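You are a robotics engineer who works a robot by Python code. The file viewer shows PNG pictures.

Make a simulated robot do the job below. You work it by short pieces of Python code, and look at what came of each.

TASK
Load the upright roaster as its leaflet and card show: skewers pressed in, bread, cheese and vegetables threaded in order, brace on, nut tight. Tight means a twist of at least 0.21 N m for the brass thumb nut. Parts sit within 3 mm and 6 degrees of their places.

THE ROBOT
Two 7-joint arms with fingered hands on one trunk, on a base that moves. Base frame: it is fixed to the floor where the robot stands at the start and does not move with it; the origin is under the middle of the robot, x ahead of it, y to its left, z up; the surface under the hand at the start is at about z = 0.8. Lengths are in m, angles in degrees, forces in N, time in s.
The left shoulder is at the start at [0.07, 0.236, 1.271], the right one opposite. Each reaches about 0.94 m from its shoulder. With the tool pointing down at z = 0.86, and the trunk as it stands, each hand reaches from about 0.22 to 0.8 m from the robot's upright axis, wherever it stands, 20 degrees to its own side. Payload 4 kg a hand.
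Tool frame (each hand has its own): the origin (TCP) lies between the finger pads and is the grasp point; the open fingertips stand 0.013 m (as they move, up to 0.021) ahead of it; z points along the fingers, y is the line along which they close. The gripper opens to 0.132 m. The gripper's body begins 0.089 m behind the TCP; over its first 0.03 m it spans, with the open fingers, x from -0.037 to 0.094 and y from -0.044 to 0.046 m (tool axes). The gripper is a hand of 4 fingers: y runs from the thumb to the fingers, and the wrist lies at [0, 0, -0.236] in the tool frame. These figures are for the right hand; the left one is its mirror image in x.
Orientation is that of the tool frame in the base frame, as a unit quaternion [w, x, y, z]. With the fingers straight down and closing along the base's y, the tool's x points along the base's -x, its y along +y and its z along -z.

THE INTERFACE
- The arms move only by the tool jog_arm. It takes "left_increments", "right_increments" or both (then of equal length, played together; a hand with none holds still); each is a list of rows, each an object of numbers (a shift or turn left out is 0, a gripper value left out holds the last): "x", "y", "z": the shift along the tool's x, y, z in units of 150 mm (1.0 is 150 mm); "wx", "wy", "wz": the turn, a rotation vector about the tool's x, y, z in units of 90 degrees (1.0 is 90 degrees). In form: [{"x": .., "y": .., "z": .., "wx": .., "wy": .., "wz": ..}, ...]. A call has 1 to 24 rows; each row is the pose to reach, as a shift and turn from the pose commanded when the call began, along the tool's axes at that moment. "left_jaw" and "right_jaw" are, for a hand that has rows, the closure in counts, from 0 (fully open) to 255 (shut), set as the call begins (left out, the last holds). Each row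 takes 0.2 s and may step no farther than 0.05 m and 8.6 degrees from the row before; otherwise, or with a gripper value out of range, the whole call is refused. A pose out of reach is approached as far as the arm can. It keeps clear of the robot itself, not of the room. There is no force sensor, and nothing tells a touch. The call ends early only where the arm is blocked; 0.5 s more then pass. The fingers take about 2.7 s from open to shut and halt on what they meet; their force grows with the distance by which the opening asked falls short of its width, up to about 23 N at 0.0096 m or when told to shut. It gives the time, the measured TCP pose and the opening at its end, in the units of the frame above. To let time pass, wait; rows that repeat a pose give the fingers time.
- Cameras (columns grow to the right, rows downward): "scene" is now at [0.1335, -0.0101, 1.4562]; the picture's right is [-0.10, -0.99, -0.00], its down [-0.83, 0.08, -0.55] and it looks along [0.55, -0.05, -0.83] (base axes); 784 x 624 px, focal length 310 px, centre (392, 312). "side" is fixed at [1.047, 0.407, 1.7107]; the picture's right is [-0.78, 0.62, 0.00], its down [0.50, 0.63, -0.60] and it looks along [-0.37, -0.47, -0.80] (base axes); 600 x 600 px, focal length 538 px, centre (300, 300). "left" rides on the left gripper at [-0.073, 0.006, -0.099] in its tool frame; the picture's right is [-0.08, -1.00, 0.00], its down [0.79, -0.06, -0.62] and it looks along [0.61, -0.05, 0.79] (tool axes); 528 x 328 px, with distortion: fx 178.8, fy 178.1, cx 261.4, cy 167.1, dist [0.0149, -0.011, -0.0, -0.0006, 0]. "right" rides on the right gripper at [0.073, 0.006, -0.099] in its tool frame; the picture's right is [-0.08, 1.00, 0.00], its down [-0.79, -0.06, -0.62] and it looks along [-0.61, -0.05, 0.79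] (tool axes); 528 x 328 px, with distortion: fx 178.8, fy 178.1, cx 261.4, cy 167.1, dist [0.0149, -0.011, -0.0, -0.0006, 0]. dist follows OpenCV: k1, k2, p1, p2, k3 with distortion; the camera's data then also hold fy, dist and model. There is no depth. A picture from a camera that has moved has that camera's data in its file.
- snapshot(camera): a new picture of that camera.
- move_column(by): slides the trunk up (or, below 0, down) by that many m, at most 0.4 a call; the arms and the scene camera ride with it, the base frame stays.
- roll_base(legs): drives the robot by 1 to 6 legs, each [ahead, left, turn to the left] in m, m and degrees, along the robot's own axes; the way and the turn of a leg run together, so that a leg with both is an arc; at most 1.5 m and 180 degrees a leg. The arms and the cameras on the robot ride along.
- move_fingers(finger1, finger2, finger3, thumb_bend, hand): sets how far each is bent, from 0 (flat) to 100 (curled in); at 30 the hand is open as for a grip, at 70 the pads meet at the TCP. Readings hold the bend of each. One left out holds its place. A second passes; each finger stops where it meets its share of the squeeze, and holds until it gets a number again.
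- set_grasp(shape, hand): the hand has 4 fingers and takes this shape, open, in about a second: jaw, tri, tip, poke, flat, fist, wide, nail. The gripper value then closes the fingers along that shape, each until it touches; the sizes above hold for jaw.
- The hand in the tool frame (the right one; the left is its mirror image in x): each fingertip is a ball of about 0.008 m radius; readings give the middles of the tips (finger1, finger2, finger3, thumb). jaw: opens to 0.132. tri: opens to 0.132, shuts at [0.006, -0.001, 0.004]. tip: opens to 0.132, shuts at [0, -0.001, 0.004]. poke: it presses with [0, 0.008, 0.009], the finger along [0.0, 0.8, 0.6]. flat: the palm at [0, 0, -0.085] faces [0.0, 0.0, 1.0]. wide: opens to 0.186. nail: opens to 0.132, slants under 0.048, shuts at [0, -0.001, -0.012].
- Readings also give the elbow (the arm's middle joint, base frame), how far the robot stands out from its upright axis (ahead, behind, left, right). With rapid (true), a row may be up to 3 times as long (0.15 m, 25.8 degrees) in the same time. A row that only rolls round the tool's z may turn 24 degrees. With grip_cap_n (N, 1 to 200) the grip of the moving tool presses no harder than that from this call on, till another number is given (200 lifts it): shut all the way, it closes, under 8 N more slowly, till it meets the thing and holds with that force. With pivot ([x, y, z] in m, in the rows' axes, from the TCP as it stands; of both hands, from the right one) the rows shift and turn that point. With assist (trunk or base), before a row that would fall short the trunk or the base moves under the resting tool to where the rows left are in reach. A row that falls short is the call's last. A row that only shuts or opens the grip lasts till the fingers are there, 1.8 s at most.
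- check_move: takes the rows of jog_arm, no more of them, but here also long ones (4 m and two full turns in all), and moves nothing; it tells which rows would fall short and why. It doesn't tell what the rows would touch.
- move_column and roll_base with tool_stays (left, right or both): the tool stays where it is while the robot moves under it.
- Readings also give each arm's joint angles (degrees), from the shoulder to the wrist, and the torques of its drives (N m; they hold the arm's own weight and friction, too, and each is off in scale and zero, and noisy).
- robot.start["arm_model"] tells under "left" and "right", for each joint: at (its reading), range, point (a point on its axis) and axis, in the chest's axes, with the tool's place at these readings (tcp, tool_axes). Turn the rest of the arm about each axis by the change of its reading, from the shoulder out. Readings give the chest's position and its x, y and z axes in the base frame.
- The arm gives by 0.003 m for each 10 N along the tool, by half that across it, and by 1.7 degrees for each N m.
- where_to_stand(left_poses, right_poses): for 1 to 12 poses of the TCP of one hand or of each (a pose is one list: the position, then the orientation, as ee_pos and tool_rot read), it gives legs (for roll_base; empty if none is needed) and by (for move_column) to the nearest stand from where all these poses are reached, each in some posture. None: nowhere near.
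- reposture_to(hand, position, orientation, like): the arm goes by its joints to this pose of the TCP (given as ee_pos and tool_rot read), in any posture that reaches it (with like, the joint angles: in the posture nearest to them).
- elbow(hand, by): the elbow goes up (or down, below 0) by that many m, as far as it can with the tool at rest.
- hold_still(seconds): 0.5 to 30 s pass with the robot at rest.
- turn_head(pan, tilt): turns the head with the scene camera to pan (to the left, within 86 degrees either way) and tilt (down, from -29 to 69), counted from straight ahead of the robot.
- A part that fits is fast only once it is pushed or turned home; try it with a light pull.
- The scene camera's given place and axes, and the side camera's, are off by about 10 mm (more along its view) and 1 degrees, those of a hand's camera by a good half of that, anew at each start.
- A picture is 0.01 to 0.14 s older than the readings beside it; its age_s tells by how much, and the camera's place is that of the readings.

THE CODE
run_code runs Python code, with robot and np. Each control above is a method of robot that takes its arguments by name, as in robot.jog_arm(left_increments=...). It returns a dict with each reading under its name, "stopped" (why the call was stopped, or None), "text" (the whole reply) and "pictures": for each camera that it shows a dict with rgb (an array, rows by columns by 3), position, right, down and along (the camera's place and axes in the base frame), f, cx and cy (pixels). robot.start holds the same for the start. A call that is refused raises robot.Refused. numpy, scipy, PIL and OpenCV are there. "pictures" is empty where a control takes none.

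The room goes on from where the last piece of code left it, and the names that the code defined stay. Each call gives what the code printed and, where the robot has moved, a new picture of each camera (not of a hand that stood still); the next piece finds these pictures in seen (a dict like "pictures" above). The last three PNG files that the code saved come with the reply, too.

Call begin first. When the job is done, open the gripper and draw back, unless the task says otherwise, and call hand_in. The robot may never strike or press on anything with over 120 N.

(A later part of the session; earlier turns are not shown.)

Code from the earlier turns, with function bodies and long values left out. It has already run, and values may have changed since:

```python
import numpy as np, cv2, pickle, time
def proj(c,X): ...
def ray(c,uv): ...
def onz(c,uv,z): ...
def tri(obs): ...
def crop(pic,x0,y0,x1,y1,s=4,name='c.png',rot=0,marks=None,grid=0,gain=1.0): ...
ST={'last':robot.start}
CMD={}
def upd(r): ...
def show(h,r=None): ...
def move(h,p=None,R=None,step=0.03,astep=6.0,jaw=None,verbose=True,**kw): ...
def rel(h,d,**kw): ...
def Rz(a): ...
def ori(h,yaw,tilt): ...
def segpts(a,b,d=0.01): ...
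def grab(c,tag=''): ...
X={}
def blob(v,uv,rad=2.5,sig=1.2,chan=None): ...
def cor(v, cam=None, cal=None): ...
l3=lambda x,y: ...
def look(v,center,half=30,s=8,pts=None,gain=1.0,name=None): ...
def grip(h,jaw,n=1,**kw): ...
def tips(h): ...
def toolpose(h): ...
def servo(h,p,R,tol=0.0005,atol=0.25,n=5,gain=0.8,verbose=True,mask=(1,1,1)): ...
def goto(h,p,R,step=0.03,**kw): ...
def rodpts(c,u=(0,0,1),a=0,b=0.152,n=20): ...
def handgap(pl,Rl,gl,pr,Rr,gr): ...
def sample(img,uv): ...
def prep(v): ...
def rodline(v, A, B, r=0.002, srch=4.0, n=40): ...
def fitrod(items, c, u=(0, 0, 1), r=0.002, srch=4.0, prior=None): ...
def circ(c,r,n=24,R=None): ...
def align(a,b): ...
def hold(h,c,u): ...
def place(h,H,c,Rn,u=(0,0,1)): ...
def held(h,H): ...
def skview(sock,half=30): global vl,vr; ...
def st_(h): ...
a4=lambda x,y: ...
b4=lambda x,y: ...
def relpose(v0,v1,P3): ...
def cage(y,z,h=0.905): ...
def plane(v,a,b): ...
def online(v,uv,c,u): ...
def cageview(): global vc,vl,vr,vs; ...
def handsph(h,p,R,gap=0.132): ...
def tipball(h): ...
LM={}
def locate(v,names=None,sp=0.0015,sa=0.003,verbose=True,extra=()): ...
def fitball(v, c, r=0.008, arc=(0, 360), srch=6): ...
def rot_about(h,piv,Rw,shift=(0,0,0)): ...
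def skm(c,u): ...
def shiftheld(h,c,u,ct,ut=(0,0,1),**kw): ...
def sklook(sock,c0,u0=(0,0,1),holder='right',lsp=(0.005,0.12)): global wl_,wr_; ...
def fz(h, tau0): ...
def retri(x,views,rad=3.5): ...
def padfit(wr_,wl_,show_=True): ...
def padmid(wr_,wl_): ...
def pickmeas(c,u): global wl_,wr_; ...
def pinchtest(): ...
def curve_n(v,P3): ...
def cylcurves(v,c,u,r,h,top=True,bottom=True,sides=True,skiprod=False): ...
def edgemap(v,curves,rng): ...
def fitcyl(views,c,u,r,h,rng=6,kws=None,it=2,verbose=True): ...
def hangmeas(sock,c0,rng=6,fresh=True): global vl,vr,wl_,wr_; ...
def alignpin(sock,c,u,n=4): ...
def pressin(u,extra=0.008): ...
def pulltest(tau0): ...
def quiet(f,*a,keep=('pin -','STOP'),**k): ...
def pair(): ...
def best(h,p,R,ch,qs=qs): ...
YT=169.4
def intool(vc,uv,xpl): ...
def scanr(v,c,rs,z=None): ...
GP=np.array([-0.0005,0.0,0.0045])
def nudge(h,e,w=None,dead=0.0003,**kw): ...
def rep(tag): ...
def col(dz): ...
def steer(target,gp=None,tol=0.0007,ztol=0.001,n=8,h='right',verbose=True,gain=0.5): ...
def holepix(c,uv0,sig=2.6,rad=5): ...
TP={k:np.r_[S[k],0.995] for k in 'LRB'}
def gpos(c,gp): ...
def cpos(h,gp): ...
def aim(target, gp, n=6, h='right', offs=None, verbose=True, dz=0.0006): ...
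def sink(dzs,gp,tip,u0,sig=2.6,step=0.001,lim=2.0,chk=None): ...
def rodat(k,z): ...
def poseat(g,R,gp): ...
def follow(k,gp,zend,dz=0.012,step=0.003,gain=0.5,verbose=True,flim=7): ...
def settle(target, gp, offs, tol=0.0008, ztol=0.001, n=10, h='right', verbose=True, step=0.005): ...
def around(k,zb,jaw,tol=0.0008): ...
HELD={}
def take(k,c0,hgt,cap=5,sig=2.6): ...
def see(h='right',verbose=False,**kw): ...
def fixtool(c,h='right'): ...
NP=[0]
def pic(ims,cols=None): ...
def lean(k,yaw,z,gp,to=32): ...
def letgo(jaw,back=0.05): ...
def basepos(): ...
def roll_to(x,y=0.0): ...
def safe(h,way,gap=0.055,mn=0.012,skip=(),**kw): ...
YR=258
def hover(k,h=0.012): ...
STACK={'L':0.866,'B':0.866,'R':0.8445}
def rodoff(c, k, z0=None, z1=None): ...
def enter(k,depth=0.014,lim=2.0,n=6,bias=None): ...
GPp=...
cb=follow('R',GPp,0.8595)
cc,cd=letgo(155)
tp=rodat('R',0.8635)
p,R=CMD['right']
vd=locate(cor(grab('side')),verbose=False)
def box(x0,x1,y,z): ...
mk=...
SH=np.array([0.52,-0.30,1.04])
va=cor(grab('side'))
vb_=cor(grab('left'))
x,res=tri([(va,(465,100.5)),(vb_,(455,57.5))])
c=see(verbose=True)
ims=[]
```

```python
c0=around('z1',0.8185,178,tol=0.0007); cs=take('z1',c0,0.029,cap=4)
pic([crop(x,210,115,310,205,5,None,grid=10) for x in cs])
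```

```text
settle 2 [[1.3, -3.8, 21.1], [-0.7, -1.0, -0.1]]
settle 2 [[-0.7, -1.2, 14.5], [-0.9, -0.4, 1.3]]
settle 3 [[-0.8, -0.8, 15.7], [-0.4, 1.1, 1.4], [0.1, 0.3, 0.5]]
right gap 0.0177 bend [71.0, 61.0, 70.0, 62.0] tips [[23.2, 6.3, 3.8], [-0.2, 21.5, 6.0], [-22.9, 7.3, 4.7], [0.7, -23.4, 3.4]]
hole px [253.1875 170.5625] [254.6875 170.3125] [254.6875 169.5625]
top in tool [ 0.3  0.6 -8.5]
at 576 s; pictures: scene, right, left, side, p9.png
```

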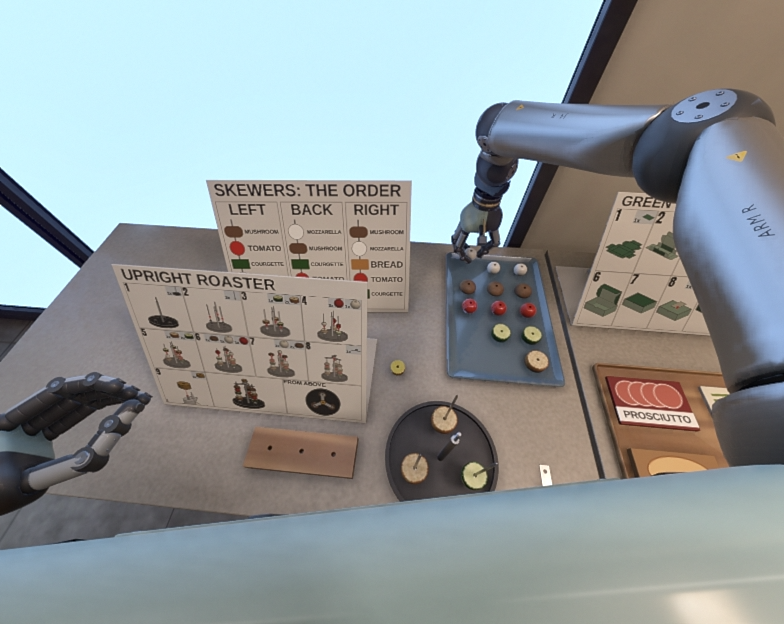

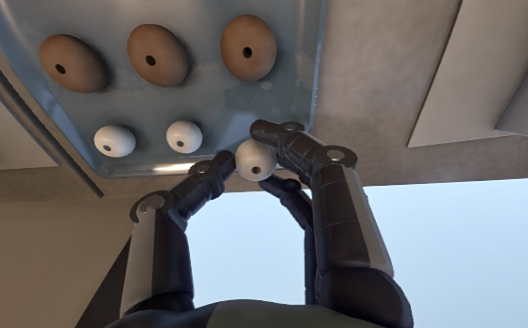

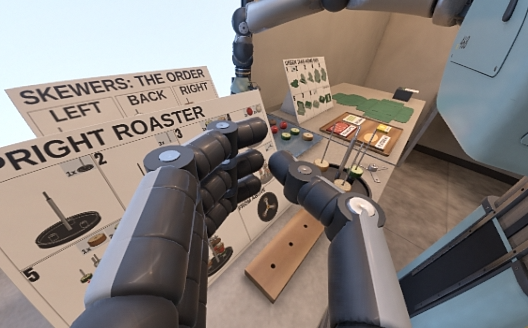

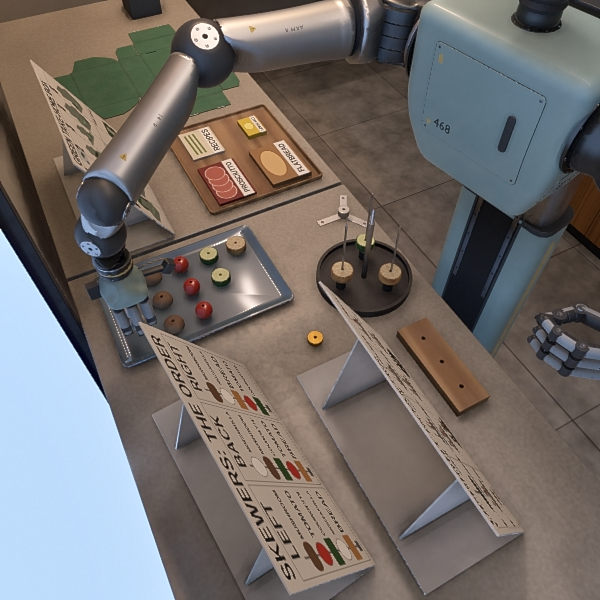

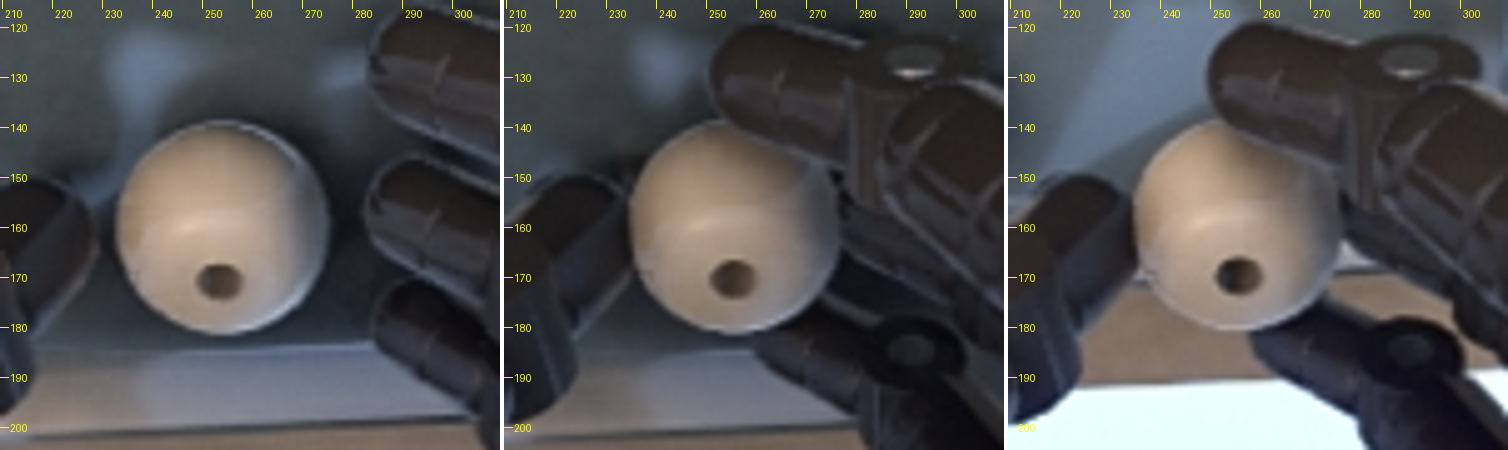

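```python
src='''
YAW={'L':150,'B':342,'R':258}
def carry(k,gap=0.04):
    b=basepos(); p,R=CMD['right']
    safe('right',[(np.r_[p[:2],0.95],None),(SH+[b[0],0,0],ori('right',YT,0))],gap=gap,step=0.025)
    roll_to(0.0)
    mid=(YT+YAW[k])/2
    safe('right',[(np.r_[(SH[:2]+TP[k][:2])/2,1.055],ori('right',mid,0)),(np.r_[TP[k][:2],1.055],ori('right',YAW[k],0))],gap=gap,astep=8,step=0.025)
    c=see(); u,s=blob(c,HELD['px'],6,HELD['sig']); print('hole px now',u,'was',HELD['px']); tips('right')
    assert u is not None and np.abs(u-HELD['px']).max()<2
def hover(k,h=0.012):
    c=see(); tgt=TP[k]+[0,0,h]; e=tgt-gpos(c,HELD['bot']); rel('right',[e[0],e[1],0],verbose=False); rel('right',[0,0,e[2]],step=0.008,verbose=False)
    c=see(verbose=True); vs=locate(cor(grab('scene')),verbose=False); vd=locate(cor(grab('side')),verbose=False)
    top=gpos(c,HELD['top']); bot=gpos(c,HELD['bot']); print('hover',((bot-TP[k])*1e3).round(1))
    mk=np.vstack([[top]]+[segpts(X['sock'+j],TP[j],0.02) for j in 'LRB'])
    return [look(c,bot,66,3,pts=mk,gain=1.2),look(vs,bot,22,9,pts=mk,gain=1.3),look(vd,bot,22,9,pts=mk,gain=1.3)]
'''
open('lib10.py','a').write(src); exec(src)
carry('L'); pic(hover('L'))
```

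```text
base [ 0.0105  0.0002 -0.2   ] None
hole px now [255.4375 170.5625] was [254.6875 169.5625]
right gap 0.0177 bend [71.0, 62.0, 70.0, 62.0] tips [[23.2, 6.3, 3.8], [0.0, 22.3, 5.4], [-22.5, 7.2, 6.2], [0.7, -23.4, 3.4]]
locate right {'b3': 0.0, 'c2': 0.3, 'c3': 0.2, 'brace': 0.4, 'hB': 0.8, 'hR': 0.6, 'k0': 0.2, 'k1': 0.2, 'k2': 0.2} shift [ 0.2 -0.7  0.5] [-0.1  -0.04  0.15]
hover [-0.7 -0.5 13.8]
at 586 s; pictures: scene, right, left, side, p10.png
```

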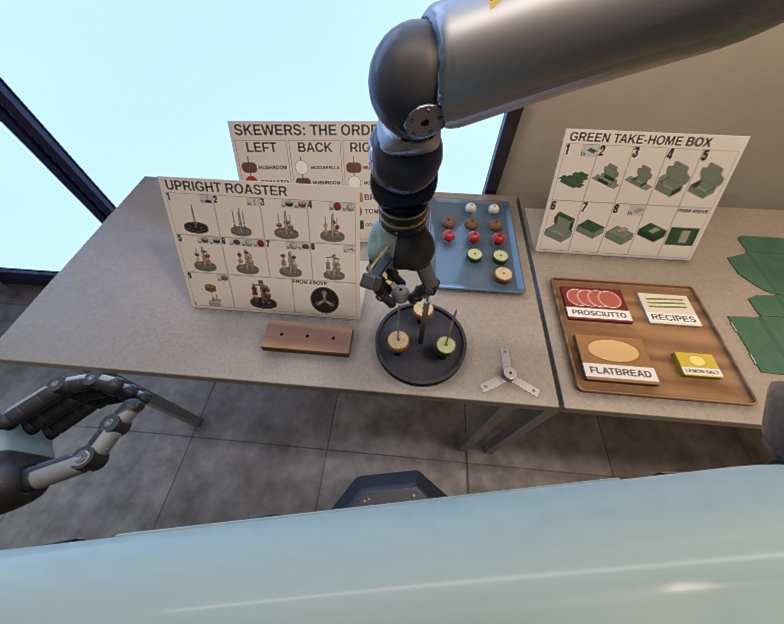

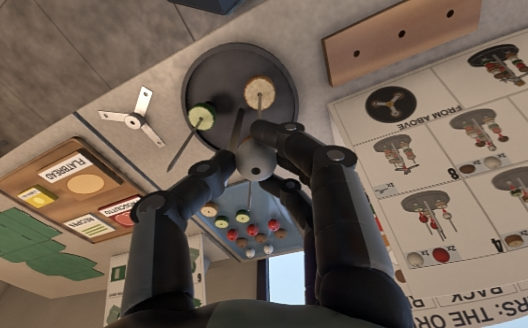

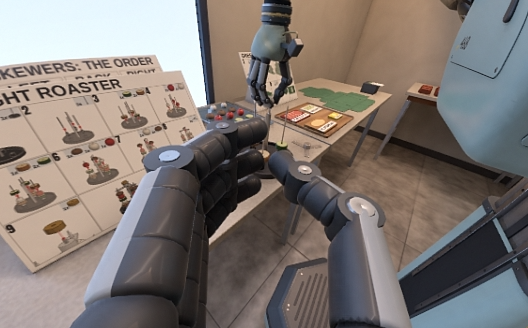

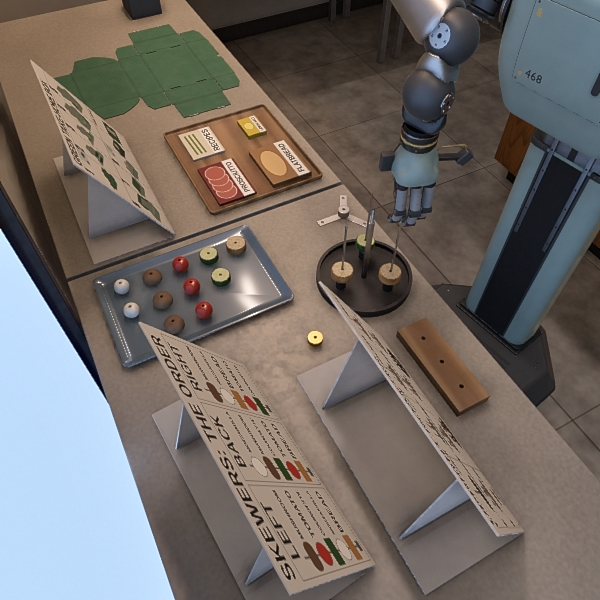

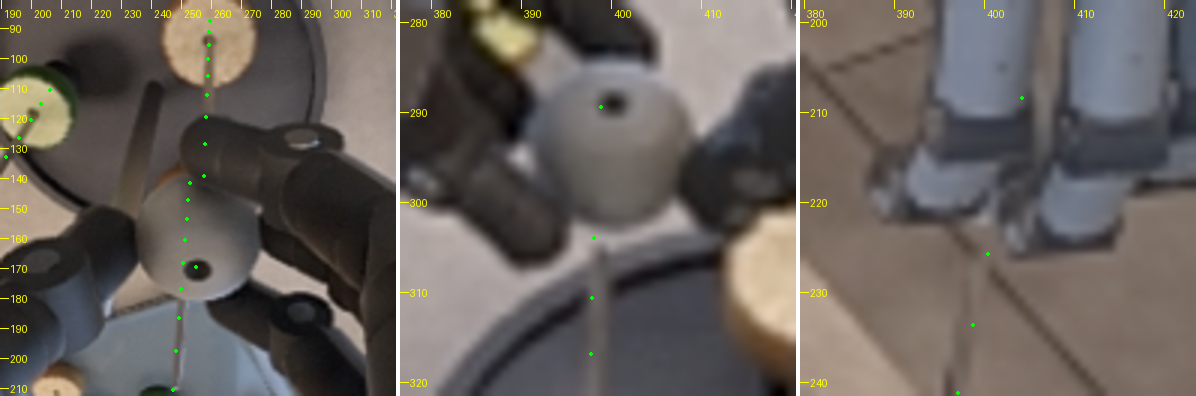

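```python
src='''
def refit(c,r,c_ref=None):
    # ball in the hand: centre from its outline, axis from the top hole
    hh=HELD['h']/2; cen0=HELD.get('cen'); cen0=HELD['top']-HELD['u']*0.0135 if cen0 is None else cen0
    u0,U,s=fitball(c,gpos(c,cen0),r,srch=3)
    o=c['tR'].T@(c['position']-c['tp']); d=c['tR'].T@ray(c,u0); cen=o+d*(cen0[2]-o[2])/d[2]
    uh,_=blob(c,HELD['px'],6,HELD['sig']); d=c['tR'].T@ray(c,uh); rr=HELD['rtop']
    b=d@(o-cen); t=-b-np.sqrt(b*b-((o-cen)@(o-cen)-rr*rr)); top=o+d*t; u=(top-cen)/rr
    HELD.update(cen=cen,top=top,bot=cen-u*hh,px=uh)
    print('ball centre',(cen*1e3).round(1),'axis lean deg',np.degrees(u[:2]).round(1),'bottom',(HELD['bot']*1e3).round(1),'score',round(s,2))
    return U
def calball(k,c0,r):
    u0,U,s=fitball(c0,np.r_[X[k][:2],X[k][2]-0.0135],r,srch=3); uh,_=blob(c0,proj(c0,X[k]),5,2.6)
    top=onz(c0,uh,X[k][2]); t=online(c0,u0,top,np.array([0,0,1.])); HELD['rtop']=-t; HELD['cen']=c0['tR'].T@(top+[0,0,t]-c0['tp'])
    print('top above centre',round(-t,4),'centre in tool',(HELD['cen']*1e3).round(1))
'''
open('lib10.py','a').write(src); exec(src)
calball('z1',cs[0],0.016)
for x in cs[1:]: refit(x,0.016)
c=see(); U=refit(c,0.016)
ims=[crop(c,215,120,295,200,5,None,marks=list(U))]
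src='''
def rodoff(c,k,z0=None,z1=None):
    z0=STACK[k]+0.008 if z0 is None else z0; z1=min(0.97 if z1 is None else z1,HELD.get('zvis',0.97))
    if z1-z0<0.02: return np.zeros(3),0
    o=rodline(c,rodat(k,z0),rodat(k,z1),srch=3.0)
    if o is None: return np.zeros(3),0
    n=plane(c,o[0],o[1]); P=rodat(k,z0+0.6*(z1-z0)); return -n*(n@(P-c['position'])),o[4]
'''
open('lib10.py','a').write(src); exec(src); HELD['zvis']=0.945
c,ok=enter('L'); ims.append(look(c,gpos(c,GP),50,4,gain=1.3))
if ok:
    GPp=np.r_[HELD['cen'][:2],0.0045]; cb=follow('L',GPp,0.94); tips('right'); ims.append(look(cb,gpos(cb,GPp),50,4,gain=1.3))
pic(ims)
```

```text
top above centre 0.0122 centre in tool [-0.6 -0.4  3.7]
ball centre [-0.1  1.1  3.7] axis lean deg [-1.3 -2.5] bottom [ 0.2  1.7 18.2] score 0.54
ball centre [0.2 1.3 3.7] axis lean deg [ 0.2 -3.1] bottom [ 0.2  2.1 18.2] score 0.4
ball centre [0.  1.4 3.7] axis lean deg [-3.3 -1.3] bottom [ 0.9  1.7 18.2] score 0.33
rod offs [[0.21, 0.29, -0.0, 0.3], [0.14, 0.2, -0.0, 0.27], [-0.39, -0.56, 0.01, 0.32]]
aim [-0.8  0.8  5.3] sd [0.7 1.1 1. ] hole px [255.5625 170.4375] [255.5625 170.5625]
enter True [([-0.4, 1.5, 1.4], [-0.1, 0.0], 2.6), ([-1.5, 1.9, -2.3], [-0.1, 0.0], 2.3), ([0.2, 0.8, -6.3], [0.0, 0.1], 1.4), ([-1.5, 1.1, -9.9], [0.0, 0.0], 2.5), ([0.2, -0.6, -13.0], [0.2, 0.9], 2.4)]
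follow [([1.0, -0.5], 0.983, -3.3), ([0.9, 0.5], 0.971, 1.5), ([0.5, 0.4], 0.959, -1.4), ([-0.5, 0.2], 0.947, 1.7), ([-0.5, 0.4], 0.94, -1.7)]
right gap 0.0173 bend [71.0, 62.0, 71.0, 62.0] tips [[23.2, 6.3, 3.8], [0.0, 22.3, 5.4], [-22.5, 6.2, 4.4], [-0.1, -23.4, 3.1]]
at 603 s; pictures: scene, right, side, p11.png
```

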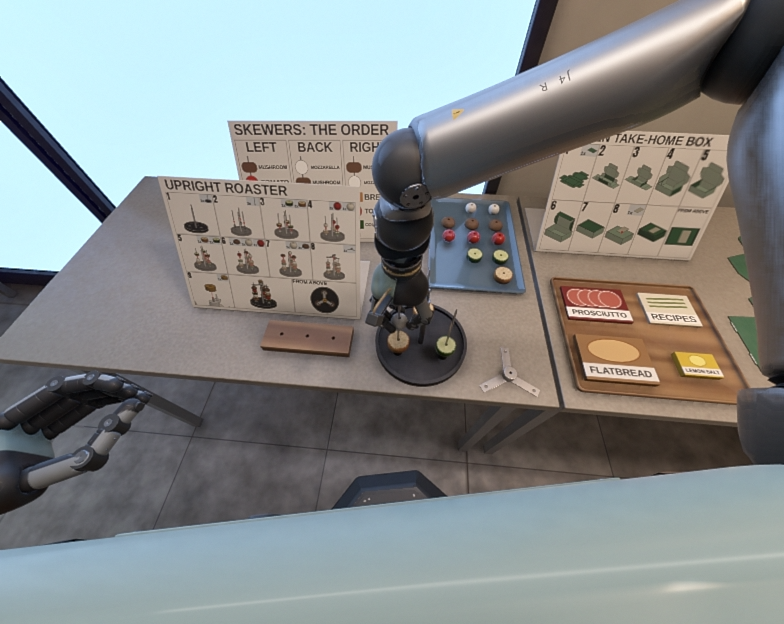

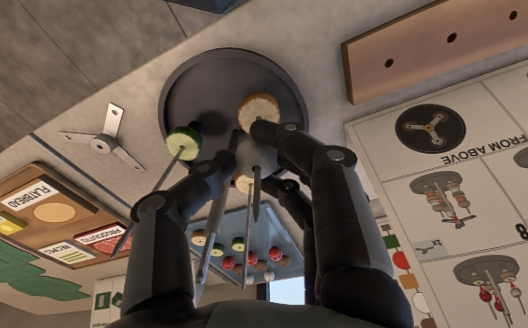

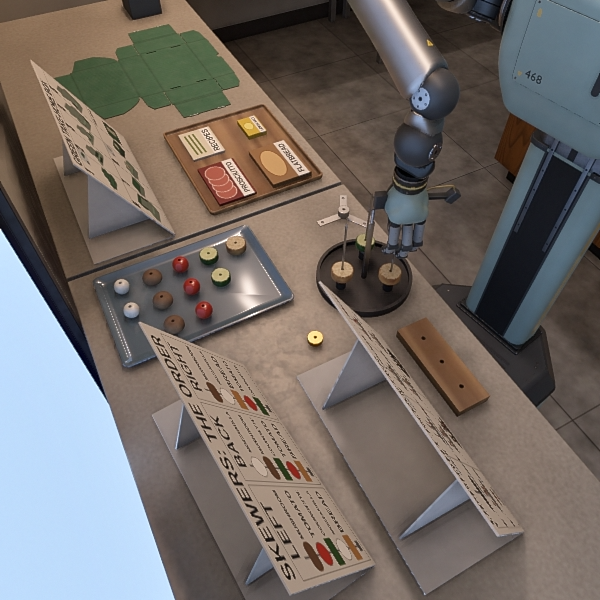

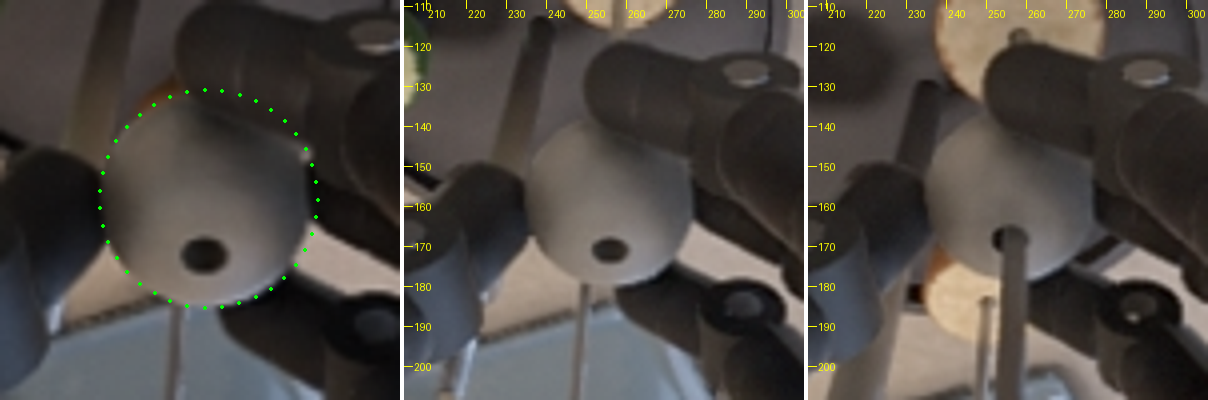

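```python
src='''
def lean(k,yaw,z,gp,to=32):
    for i in range(6):
        upd(robot.move_fingers(finger1=53,finger3=53,hand='right')); b=ST['last']['right_bend']
        if max(b[0],b[2])<=55: break
    tips('right')
    for t in (to/3,to*2/3,to):
        c=see(); e=rodat(k,z)-gpos(c,gp); g=cpos('right',gp)+0.5*np.clip(e,-0.003,0.003)
        move('right',*poseat(g,ori('right',yaw,-t),gp),astep=2.5,verbose=False)
    return see()
def leave(k,leaned,jaw):
    p,R=CMD['right']; o=Rz(YAW[k])[:,0]
    if leaned:
        q=np.r_[TP[k][:2],0]; way=[(q+o*0.052+[0,0,p[2]+0.01],ori('right',YAW[k],-17)),(q+o*0.062+[0,0,p[2]+0.05],ori('right',YAW[k],0)),(q+o*0.05+[0,0,1.05],None)]
    else: way=[(np.r_[p[:2],1.05],None)]
    safe('right',way,astep=6,step=0.02)
    p=CMD['right'][0]
    safe('right',[((p+SH)/2+[0,0,0.01],ori('right',(YAW[k]+YT)/2,0)),(SH,ori('right',YT,0))],astep=8,jaw=jaw)
'''
open('lib10.py','a').write(src); exec(src)
ca=lean('L',150,0.94,GPp); cb=follow('L',GPp,0.885)
assert abs(gpos(cb,GPp)[2]-0.885)<0.005
cc,cd=letgo(160); STACK['L']=0.893
tp=rodat('L',0.893); mk=[rodat('L',z) for z in (0.866,0.88,0.893)]
ims=[look(x,gpos(x,GPp),55,4,gain=1.3) for x in (ca,cb)]+[look(cd,tp,55,4,gain=1.3,pts=mk)]
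pic(ims)
leave('L',True,170)
```

```text
right gap 0.0348 bend [62.0, 62.0, 64.0, 62.0] tips [[22.6, 20.9, 4.7], [0.0, 22.3, 5.4], [-22.3, 18.7, 4.2], [-0.1, -23.4, 3.1]]
follow [([-0.4, 2.3], 0.93, 0.9), ([0.1, -0.1], 0.918, -1.5), ([1.0, -0.0], 0.905, -0.6), ([-0.3, -0.4], 0.893, -1.2), ([0.8, -0.3], 0.885, -0.0)]
right gap 0.0492 bend [55.0, 55.0, 55.0, 55.0] tips [[23.8, 33.4, 4.6], [0.3, 33.0, 5.8], [-23.8, 32.3, 4.6], [0.3, -32.9, 3.8]]
at 628 s; pictures: scene, right, left, side, p12.png
```

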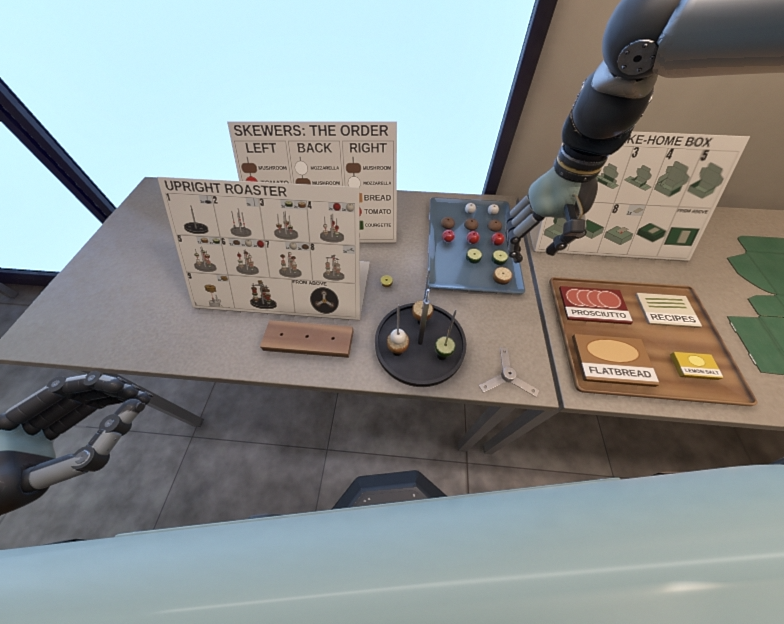

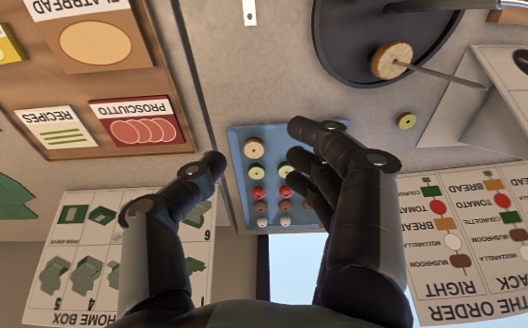

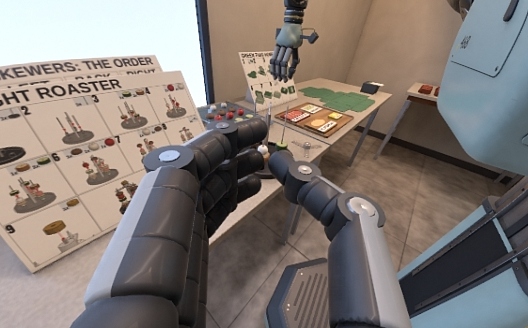

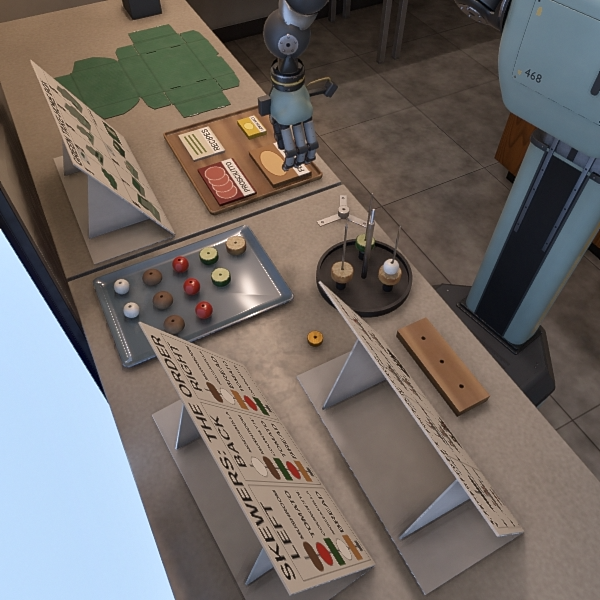

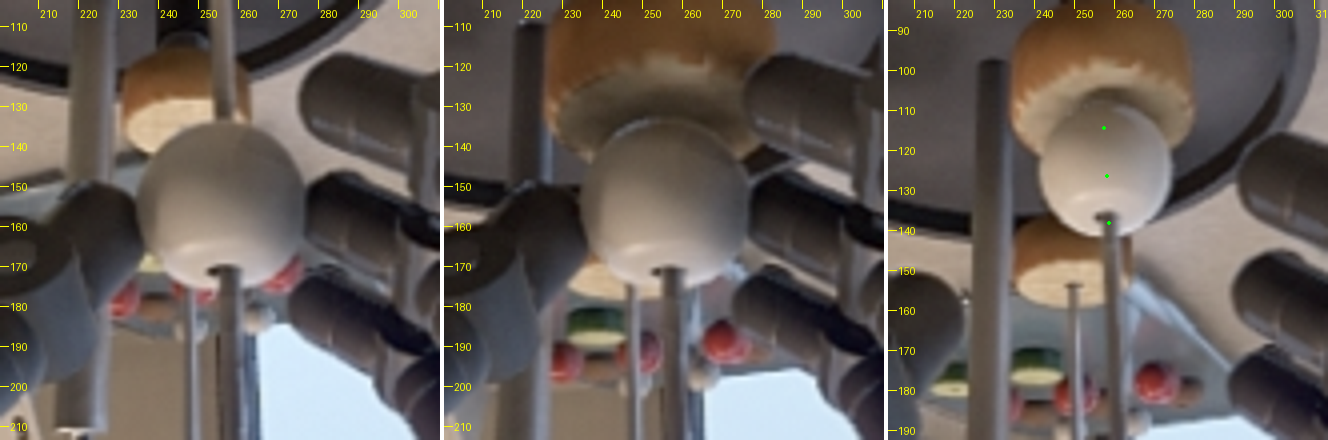

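```python
STACK['L']=0.892
src='''
PAR={'b':dict(x=0.0,zb=0.818,jaw=161,h=0.021,r=None,rel=145),'c':dict(x=0.075,zb=0.8165,jaw=167,h=0.019,r=None,rel=153),
     't':dict(x=0.14,zb=0.8205,jaw=171,h=0.031,r=0.0175,rel=155),'z':dict(x=0.255,zb=0.8185,jaw=178,h=0.027,r=0.0157,rel=160),
     'm':dict(x=0.195,zb=0.816,jaw=167,h=0.021,r=None,rel=153)}
def fetch(k):
    P=PAR[k[0]]; HELD.clear()
    if abs(basepos()[0]-P['x'])>0.02: roll_to(P['x'])
    safe('right',[(np.r_[X[k][:2],0.96],ori('right',YT,0)),(np.r_[X[k][:2],0.875],None)],gap=0.045,jaw=P['jaw'],grip_cap_n=5)
    c=see(verbose=True); u,s=blob(c,proj(c,X[k]),4,1.9); d=onz(c,u,X[k][2])-X[k]; print('piece off by',(d*1e3).round(1)); assert np.abs(d).max()<0.002
    c0=around(k,P['zb'],P['jaw']); cs=take(k,c0,P['h'],cap=5)
    assert np.abs(HELD['px']-blob(c0,proj(c0,X[k]),5,2.6)[0]).max()<4
    if P['r']:
        calball(k,c0,P['r']); refit(cs[2],P['r']); HELD['zvis']=0.945
    HELD['cs']=cs
    return [crop(x,210,112,310,207,3,None,grid=10) for x in cs[::2]]
def thread(k,zend):
    P=PAR[HELD['k'][0]]; carry(k); ims=hover(k)
    if P['r']: refit(see(),P['r'])
    c,ok=enter(k)
    if not ok: pic(ims+[look(c,gpos(c,GP),50,4,gain=1.3)]); raise RuntimeError('did not enter')
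    HELD['gp']=np.r_[HELD.get('cen',HELD['top'])[:2],0.0045]; cb=follow(k,HELD['gp'],zend)
    return ims[:2]+[look(cb,gpos(cb,GP),50,4,gain=1.3)]
def under(): return HELD['bot'][2]-0.0045
def setdown(k,leaned,nextjaw=167,gapz=0.004):
    P=PAR[HELD['k'][0]]; gp=HELD['gp']; z=STACK[k]+under()+gapz
    if leaned: lean(k,YAW[k],gpos(see(),gp)[2],gp)
    cb=follow(k,gp,z); assert abs(gpos(cb,gp)[2]-z)<0.005
    cc,cd=letgo(P['rel'],back=0.05 if leaned else 0.03); STACK[k]+=P['h']
    mk=[rodat(k,STACK[k])]
    ims=[look(cb,gpos(cb,gp),50,4,gain=1.3),look(cd,mk[0],50,4,gain=1.3,pts=mk)]
    leave(k,leaned,nextjaw); return ims
'''
open('lib10.py','a').write(src); exec(src)
ims=fetch('t1'); ims+=thread('B',0.94); pic(ims)
```

```text
base [ 0.1376 -0.0006  0.3   ] None
locate right {'c2': 0.4, 'c3': 0.6, 't1': 0.5, 't2': 0.3, 't3': 0.7, 'm1': 0.2, 'm3': 0.2, 'z2': 0.2} shift [-0.7 -1.5  1. ] [-0.04  0.05  0.07]
piece off by [0.2 0.4 0. ]
settle 3 [[0.3, -1.0, 21.0], [0.1, -1.9, -1.6], [-0.9, 0.6, -0.8]]
settle 2 [[-1.4, 0.6, 15.4], [-0.4, -1.1, -1.2]]
settle 4 [[-1.4, 0.3, 0.1], [-1.2, 0.3, 0.2], [0.0, 0.5, 0.3]]
right gap 0.0221 bend [71.0, 60.0, 69.0, 60.0] tips [[23.1, 4.4, 4.3], [-0.2, 24.1, 5.4], [-23.2, 11.3, 4.9], [0.2, -26.0, 3.0]]
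hole px [253.3125 172.5625] [253.5625 173.5625] [253.8125 173.1875]
top in tool [ -1.3  -0.1 -10.5]
top above centre 0.0138 centre in tool [-0.6 -0.2  3.3]
ball centre [-1.   0.3  3.3] axis lean deg [-0.9 -1.5] bottom [-0.8  0.7 18.8] score 0.38
base [ 0.0048  0.0041 -0.3   ] None
hole px now [253.6875 173.5625] was [253.8125 173.1875]
right gap 0.0213 bend [71.0, 61.0, 69.0, 60.0] tips [[23.0, 4.4, 5.5], [-0.3, 22.5, 5.4], [-22.7, 10.3, 4.8], [0.6, -26.0, 3.4]]
locate right {'nut': 0.7, 'brace': 0.2, 'hB': 0.2, 'hR': 0.9, 'k0': 0.2, 'k1': 0.5, 'k2': 0.1} shift [ 0.3 -0.4  0.6] [-0.13 -0.03 -0.03]
hover [-1.8  1.4 12.8]
ball centre [-0.7  0.1  3.3] axis lean deg [-2.4 -3.7] bottom [-0.   1.  18.8] score 0.36
rod offs [[-0.04, -0.09, -0.0, 0.33], [-0.08, -0.19, -0.0, 0.32], [-0.08, -0.19, -0.0, 0.33]]
aim [-0.9 -0.4  4.6] sd [0.4 0.7 0.4] hole px [253.4375 172.6875] [252.6875 173.1875]
enter True [([1.2, -0.1, 1.0], [-0.1, 0.1], 1.1), ([0.4, -0.4, -3.7], [-0.1, 0.1], 0.6), ([-0.5, 1.0, -7.6], [-0.1, 0.1], 1.3), ([0.2, 1.0, -11.1], [0.0, 0.0], 0.5), ([0.8, -0.1, -12.9], [0.0, -0.1], 1.8)]
follow [([-0.5, 0.0], 0.983, -3.1), ([-0.1, 1.2], 0.97, 0.3), ([0.4, 0.7], 0.96, -1.0), ([0.5, -0.9], 0.948, 0.6), ([0.4, -0.0], 0.939, -1.2)]
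at 671 s; pictures: scene, right, left, side
```

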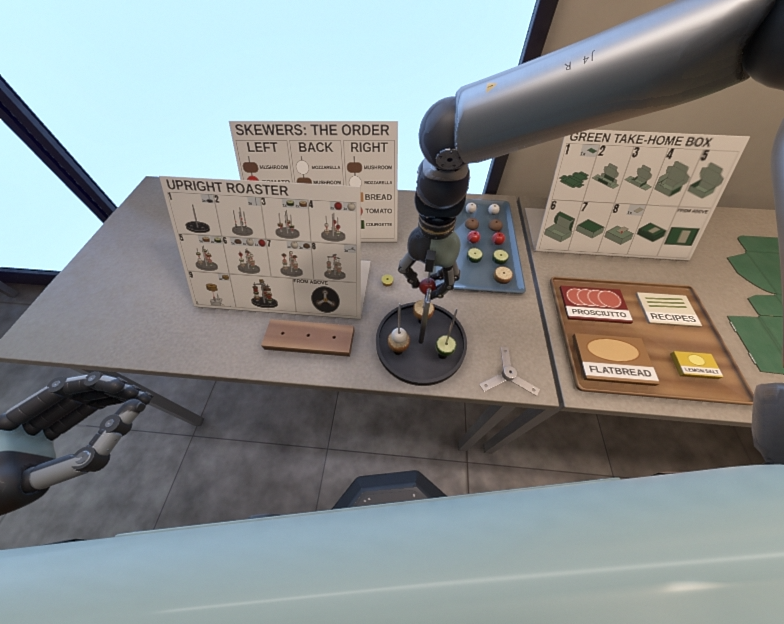

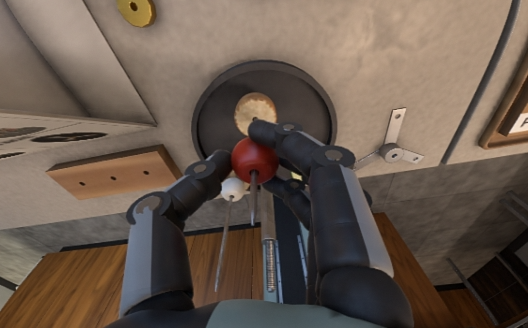

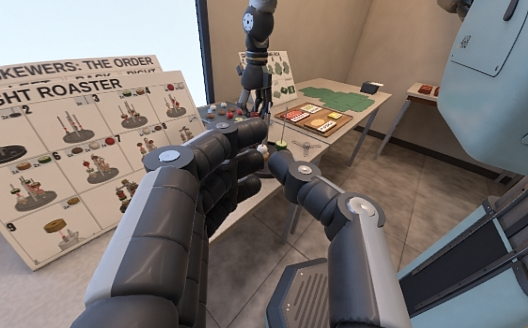

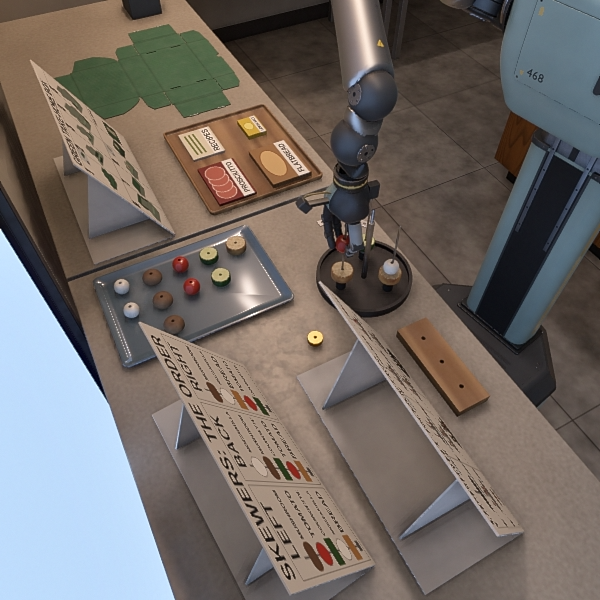

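```python
ims=setdown('B',True,171); ims+=fetch('t2')[1:]; ims+=thread('R',0.94)[2:]; pic(ims); print(NP)
```

```text
right gap 0.0486 bend [54.0, 61.0, 53.0, 60.0] tips [[22.8, 34.3, 5.1], [-0.2, 24.4, 5.2], [-23.5, 36.1, 5.6], [0.5, -25.0, 2.6]]
follow [([-0.6, 0.0], 0.929, 1.4), ([-0.7, -1.2], 0.916, -0.7), ([0.7, 0.3], 0.904, -0.0), ([0.5, 0.1], 0.892, -0.7), ([1.2, 0.5], 0.885, -1.0)]
right gap 0.0522 bend [54.0, 55.0, 54.0, 54.0] tips [[23.2, 34.0, 4.4], [-0.2, 33.8, 4.4], [-23.0, 35.6, 5.4], [-0.2, -35.8, 3.5]]
base [ 0.1377 -0.0039  0.1   ] None
locate right {'c3': 0.1, 't2': 0.2, 't3': 0.3, 'm2': 0.1, 'z2': 0.1, 'z3': 0.2} shift [-1.2 -1.8  0.3] [0.02 0.08 0.03]
piece off by [-0.2  0.1  0. ]
settle 2 [[-0.6, 3.8, 17.0], [-0.6, 0.5, -0.6]]
settle 3 [[-0.6, 0.5, 15.2], [2.1, -1.1, -1.6], [0.8, -1.2, -1.6]]
settle 7 [[-1.4, 0.8, 1.2], [1.4, -0.2, -1.0], [-0.4, 0.3, -0.2]]
right gap 0.022 bend [70.0, 61.0, 70.0, 60.0] tips [[22.6, 7.0, 4.2], [0.5, 22.4, 5.3], [-22.8, 8.9, 4.8], [-0.1, -26.1, 3.4]]
hole px [253.3125 173.4375] [252.5625 172.6875] [252.4375 172.9375]
top in tool [ -0.2  -0.8 -11.4]
top above centre 0.0141 centre in tool [-0.8 -0.2  2.7]
ball centre [-0.4 -0.2  2.7] axis lean deg [ 0.6 -2.7] bottom [-0.6  0.5 18.2] score 0.38
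base [ 0.0028  0.0018 -0.2   ] None
hole px now [252.8125 173.5625] was [252.4375 172.9375]
right gap 0.0221 bend [70.0, 61.0, 69.0, 60.0] tips [[23.1, 7.9, 5.2], [-0.6, 22.9, 4.5], [-22.8, 8.9, 4.8], [-0.1, -26.1, 3.4]]
locate right {'c2': 0.0, 'nut': 0.0, 'k2': 0.1} shift [-0.2 -0.2  0.9] [ 0.02 -0.03  0.03]
hover [-2.   1.5 11.9]
ball centre [-0.7 -0.4  2.7] axis lean deg [-0.2 -0.8] bottom [-0.7 -0.2 18.2] score 0.36
rod offs [[-1.29, 0.45, -0.0, 0.33], [-0.51, 0.17, -0.0, 0.33], [-0.88, 0.32, 0.0, 0.31]]
aim [-0.3  0.6  4.5] sd [0.5 0.4 0.6] hole px [252.6875 173.5625] [252.9375 173.5625]
enter True [([-0.3, -0.3, 1.5], [0.1, 0.0], 0.1), ([0.8, -0.3, -1.4], [0.0, 0.0], -0.8), ([0.6, -1.1, -7.4], [0.0, 0.0], -1.1), ([0.1, -0.2, -11.0], [0.0, 0.0], -0.5), ([-0.8, -0.6, -12.9], [0.0, 0.0], -2.0)]
follow [([-1.2, 0.7], 0.983, -1.8), ([1.2, 0.3], 0.972, 0.7), ([-0.7, -0.9], 0.959, -4.2), ([0.6, 0.3], 0.946, 1.8), ([-0.5, -1.3], 0.941, 1.4)]
[14]
at 742 s; pictures: scene, right, left, side, p14.png
```

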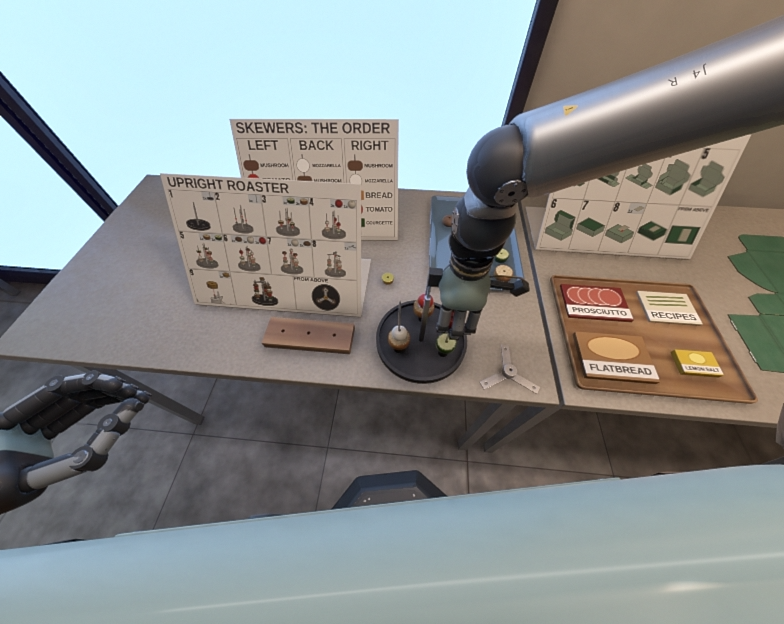

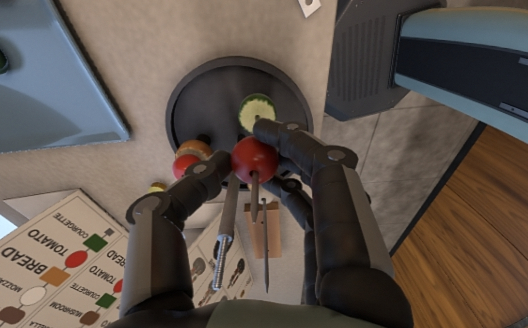

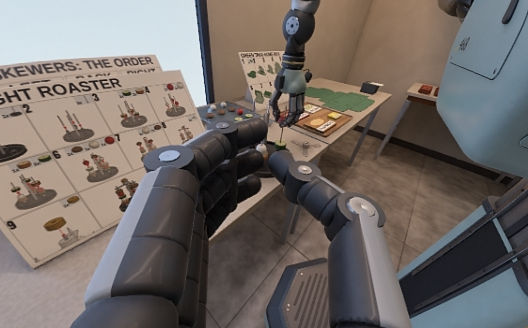

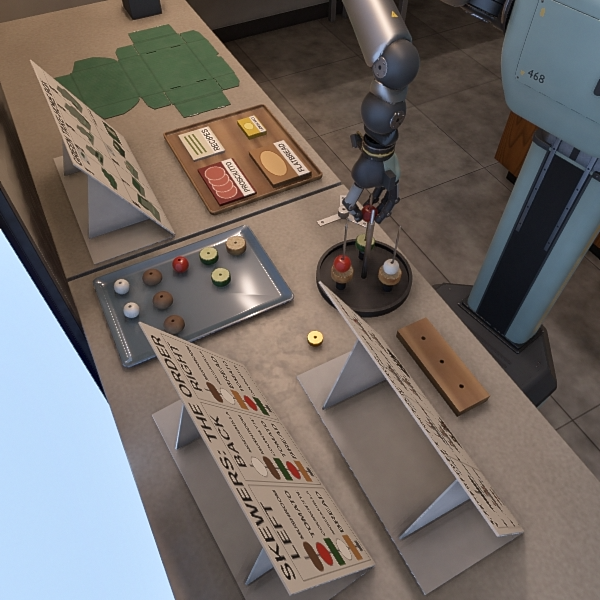

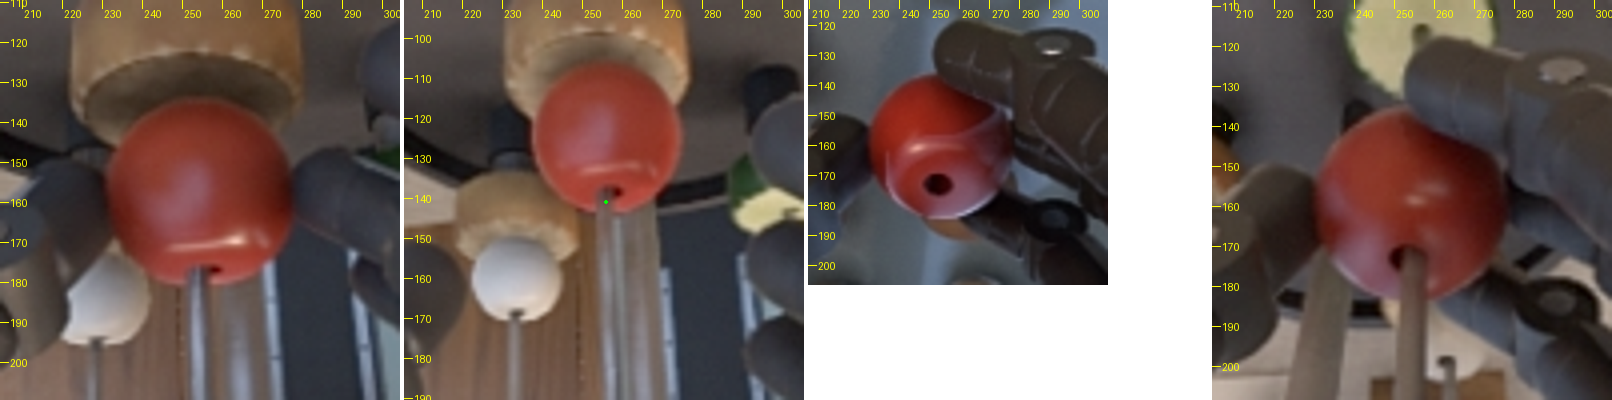

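```python
for k_,h_ in dict(b=0.020,c=0.018,t=0.030,z=0.026,m=0.020).items(): PAR[k_]['h']=h_
PAR['m']['zb']=0.8168; PAR['c']['zb']=0.8168
STACK.update(B=0.895,L=0.891,R=0.863)
ims=setdown('R',True,167); ims+=fetch('c2')[1:]; ims+=thread('L',0.94)[2:]; pic(ims); print(STACK)
```

```text
right gap 0.044 bend [57.0, 61.0, 56.0, 60.0] tips [[23.9, 30.3, 5.5], [-0.9, 22.9, 5.8], [-22.7, 30.4, 7.0], [0.6, -24.7, 3.1]]
follow [([-0.2, 1.0], 0.931, -2.1), ([0.6, -0.6], 0.919, 1.4), ([-2.1, 0.3], 0.906, -4.1), ([-2.0, 1.2], 0.894, 1.3), ([0.8, -0.6], 0.883, -3.1), ([0.5, 0.5], 0.881, 1.9)]
right gap 0.0513 bend [54.0, 54.0, 54.0, 54.0] tips [[23.1, 33.9, 5.1], [-0.1, 34.5, 5.0], [-23.8, 33.9, 5.5], [0.2, -35.1, 3.3]]
base [0.075  0.0041 0.2   ] None
locate right {'b3': 0.1, 'c2': 0.2, 'c3': 0.3, 't3': 0.9, 'm1': 0.4, 'm2': 0.0, 'm3': 0.1, 'z2': 0.1, 'z3': 0.1} shift [-0.2 -0.4  1. ] [-0.01 -0.06  0.04]
piece off by [-0.1  0.2  0. ]
settle 2 [[-6.6, -2.0, 25.6], [1.0, 1.1, 1.6]]
settle 2 [[1.0, 1.1, 13.3], [-0.2, -1.7, -1.3]]
settle 2 [[-0.2, -1.7, 10.5], [-0.1, -0.2, -0.3]]
right gap 0.0301 bend [66.0, 59.0, 67.0, 58.0] tips [[23.0, 15.4, 4.9], [-0.1, 26.6, 4.6], [-22.7, 13.2, 4.9], [-0.2, -28.5, 3.4]]
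hole px [254.4375 165.6875] [253.5625 165.5625] [253.4375 165.4375]
top in tool [-0.1 -0.5 -3.3]
base [ 0.001  -0.0019  0.1   ] None
hole px now [254.4375 165.8125] was [253.4375 165.4375]
right gap 0.0301 bend [66.0, 59.0, 67.0, 58.0] tips [[23.0, 15.4, 4.9], [-0.1, 26.6, 4.6], [-22.7, 13.2, 4.9], [-0.2, -28.5, 3.4]]
locate right {'b3': 0.2, 'c3': 0.1, 'm1': 0.3, 'brace': 0.7, 'hL': 0.4, 'hB': 0.2, 'hR': 0.1, 'k0': 0.3, 'k1': 0.6, 'k2': 0.3} shift [-0.5 -0.4  0.7] [-0.01 -0.07  0.22]
hover [-0.3 -0.2 12.5]
rod offs [[0.62, 0.92, -0.04, 0.21], [0.33, 0.49, -0.02, 0.21], [0.44, 0.67, -0.03, 0.21]]
aim [-0.1 -0.4  4.1] sd [0.4 0.4 0.8] hole px [254.4375 165.8125] [253.4375 165.4375]
enter True [([0.5, -0.1, 1.3], [0.0, -0.2], 0.3), ([1.1, 0.7, -3.3], [0.0, -0.2], 0.3), ([1.1, -2.5, -7.6], [0.0, -0.2], -0.1), ([-0.7, 1.0, -10.3], [-0.9, -0.2], 0.1), ([0.1, 0.8, -13.9], [-1.0, -0.2], -1.0)]
follow [([-0.8, 0.3], 0.979, 1.1), ([-0.9, 0.0], 0.967, -2.7), ([0.4, 1.2], 0.955, 2.5), ([-0.2, 1.8], 0.944, -0.7), ([1.1, 0.9], 0.94, -0.0)]
{'L': 0.891, 'B': 0.895, 'R': 0.893}
at 804 s; pictures: scene, right, left, side, p15.png
```

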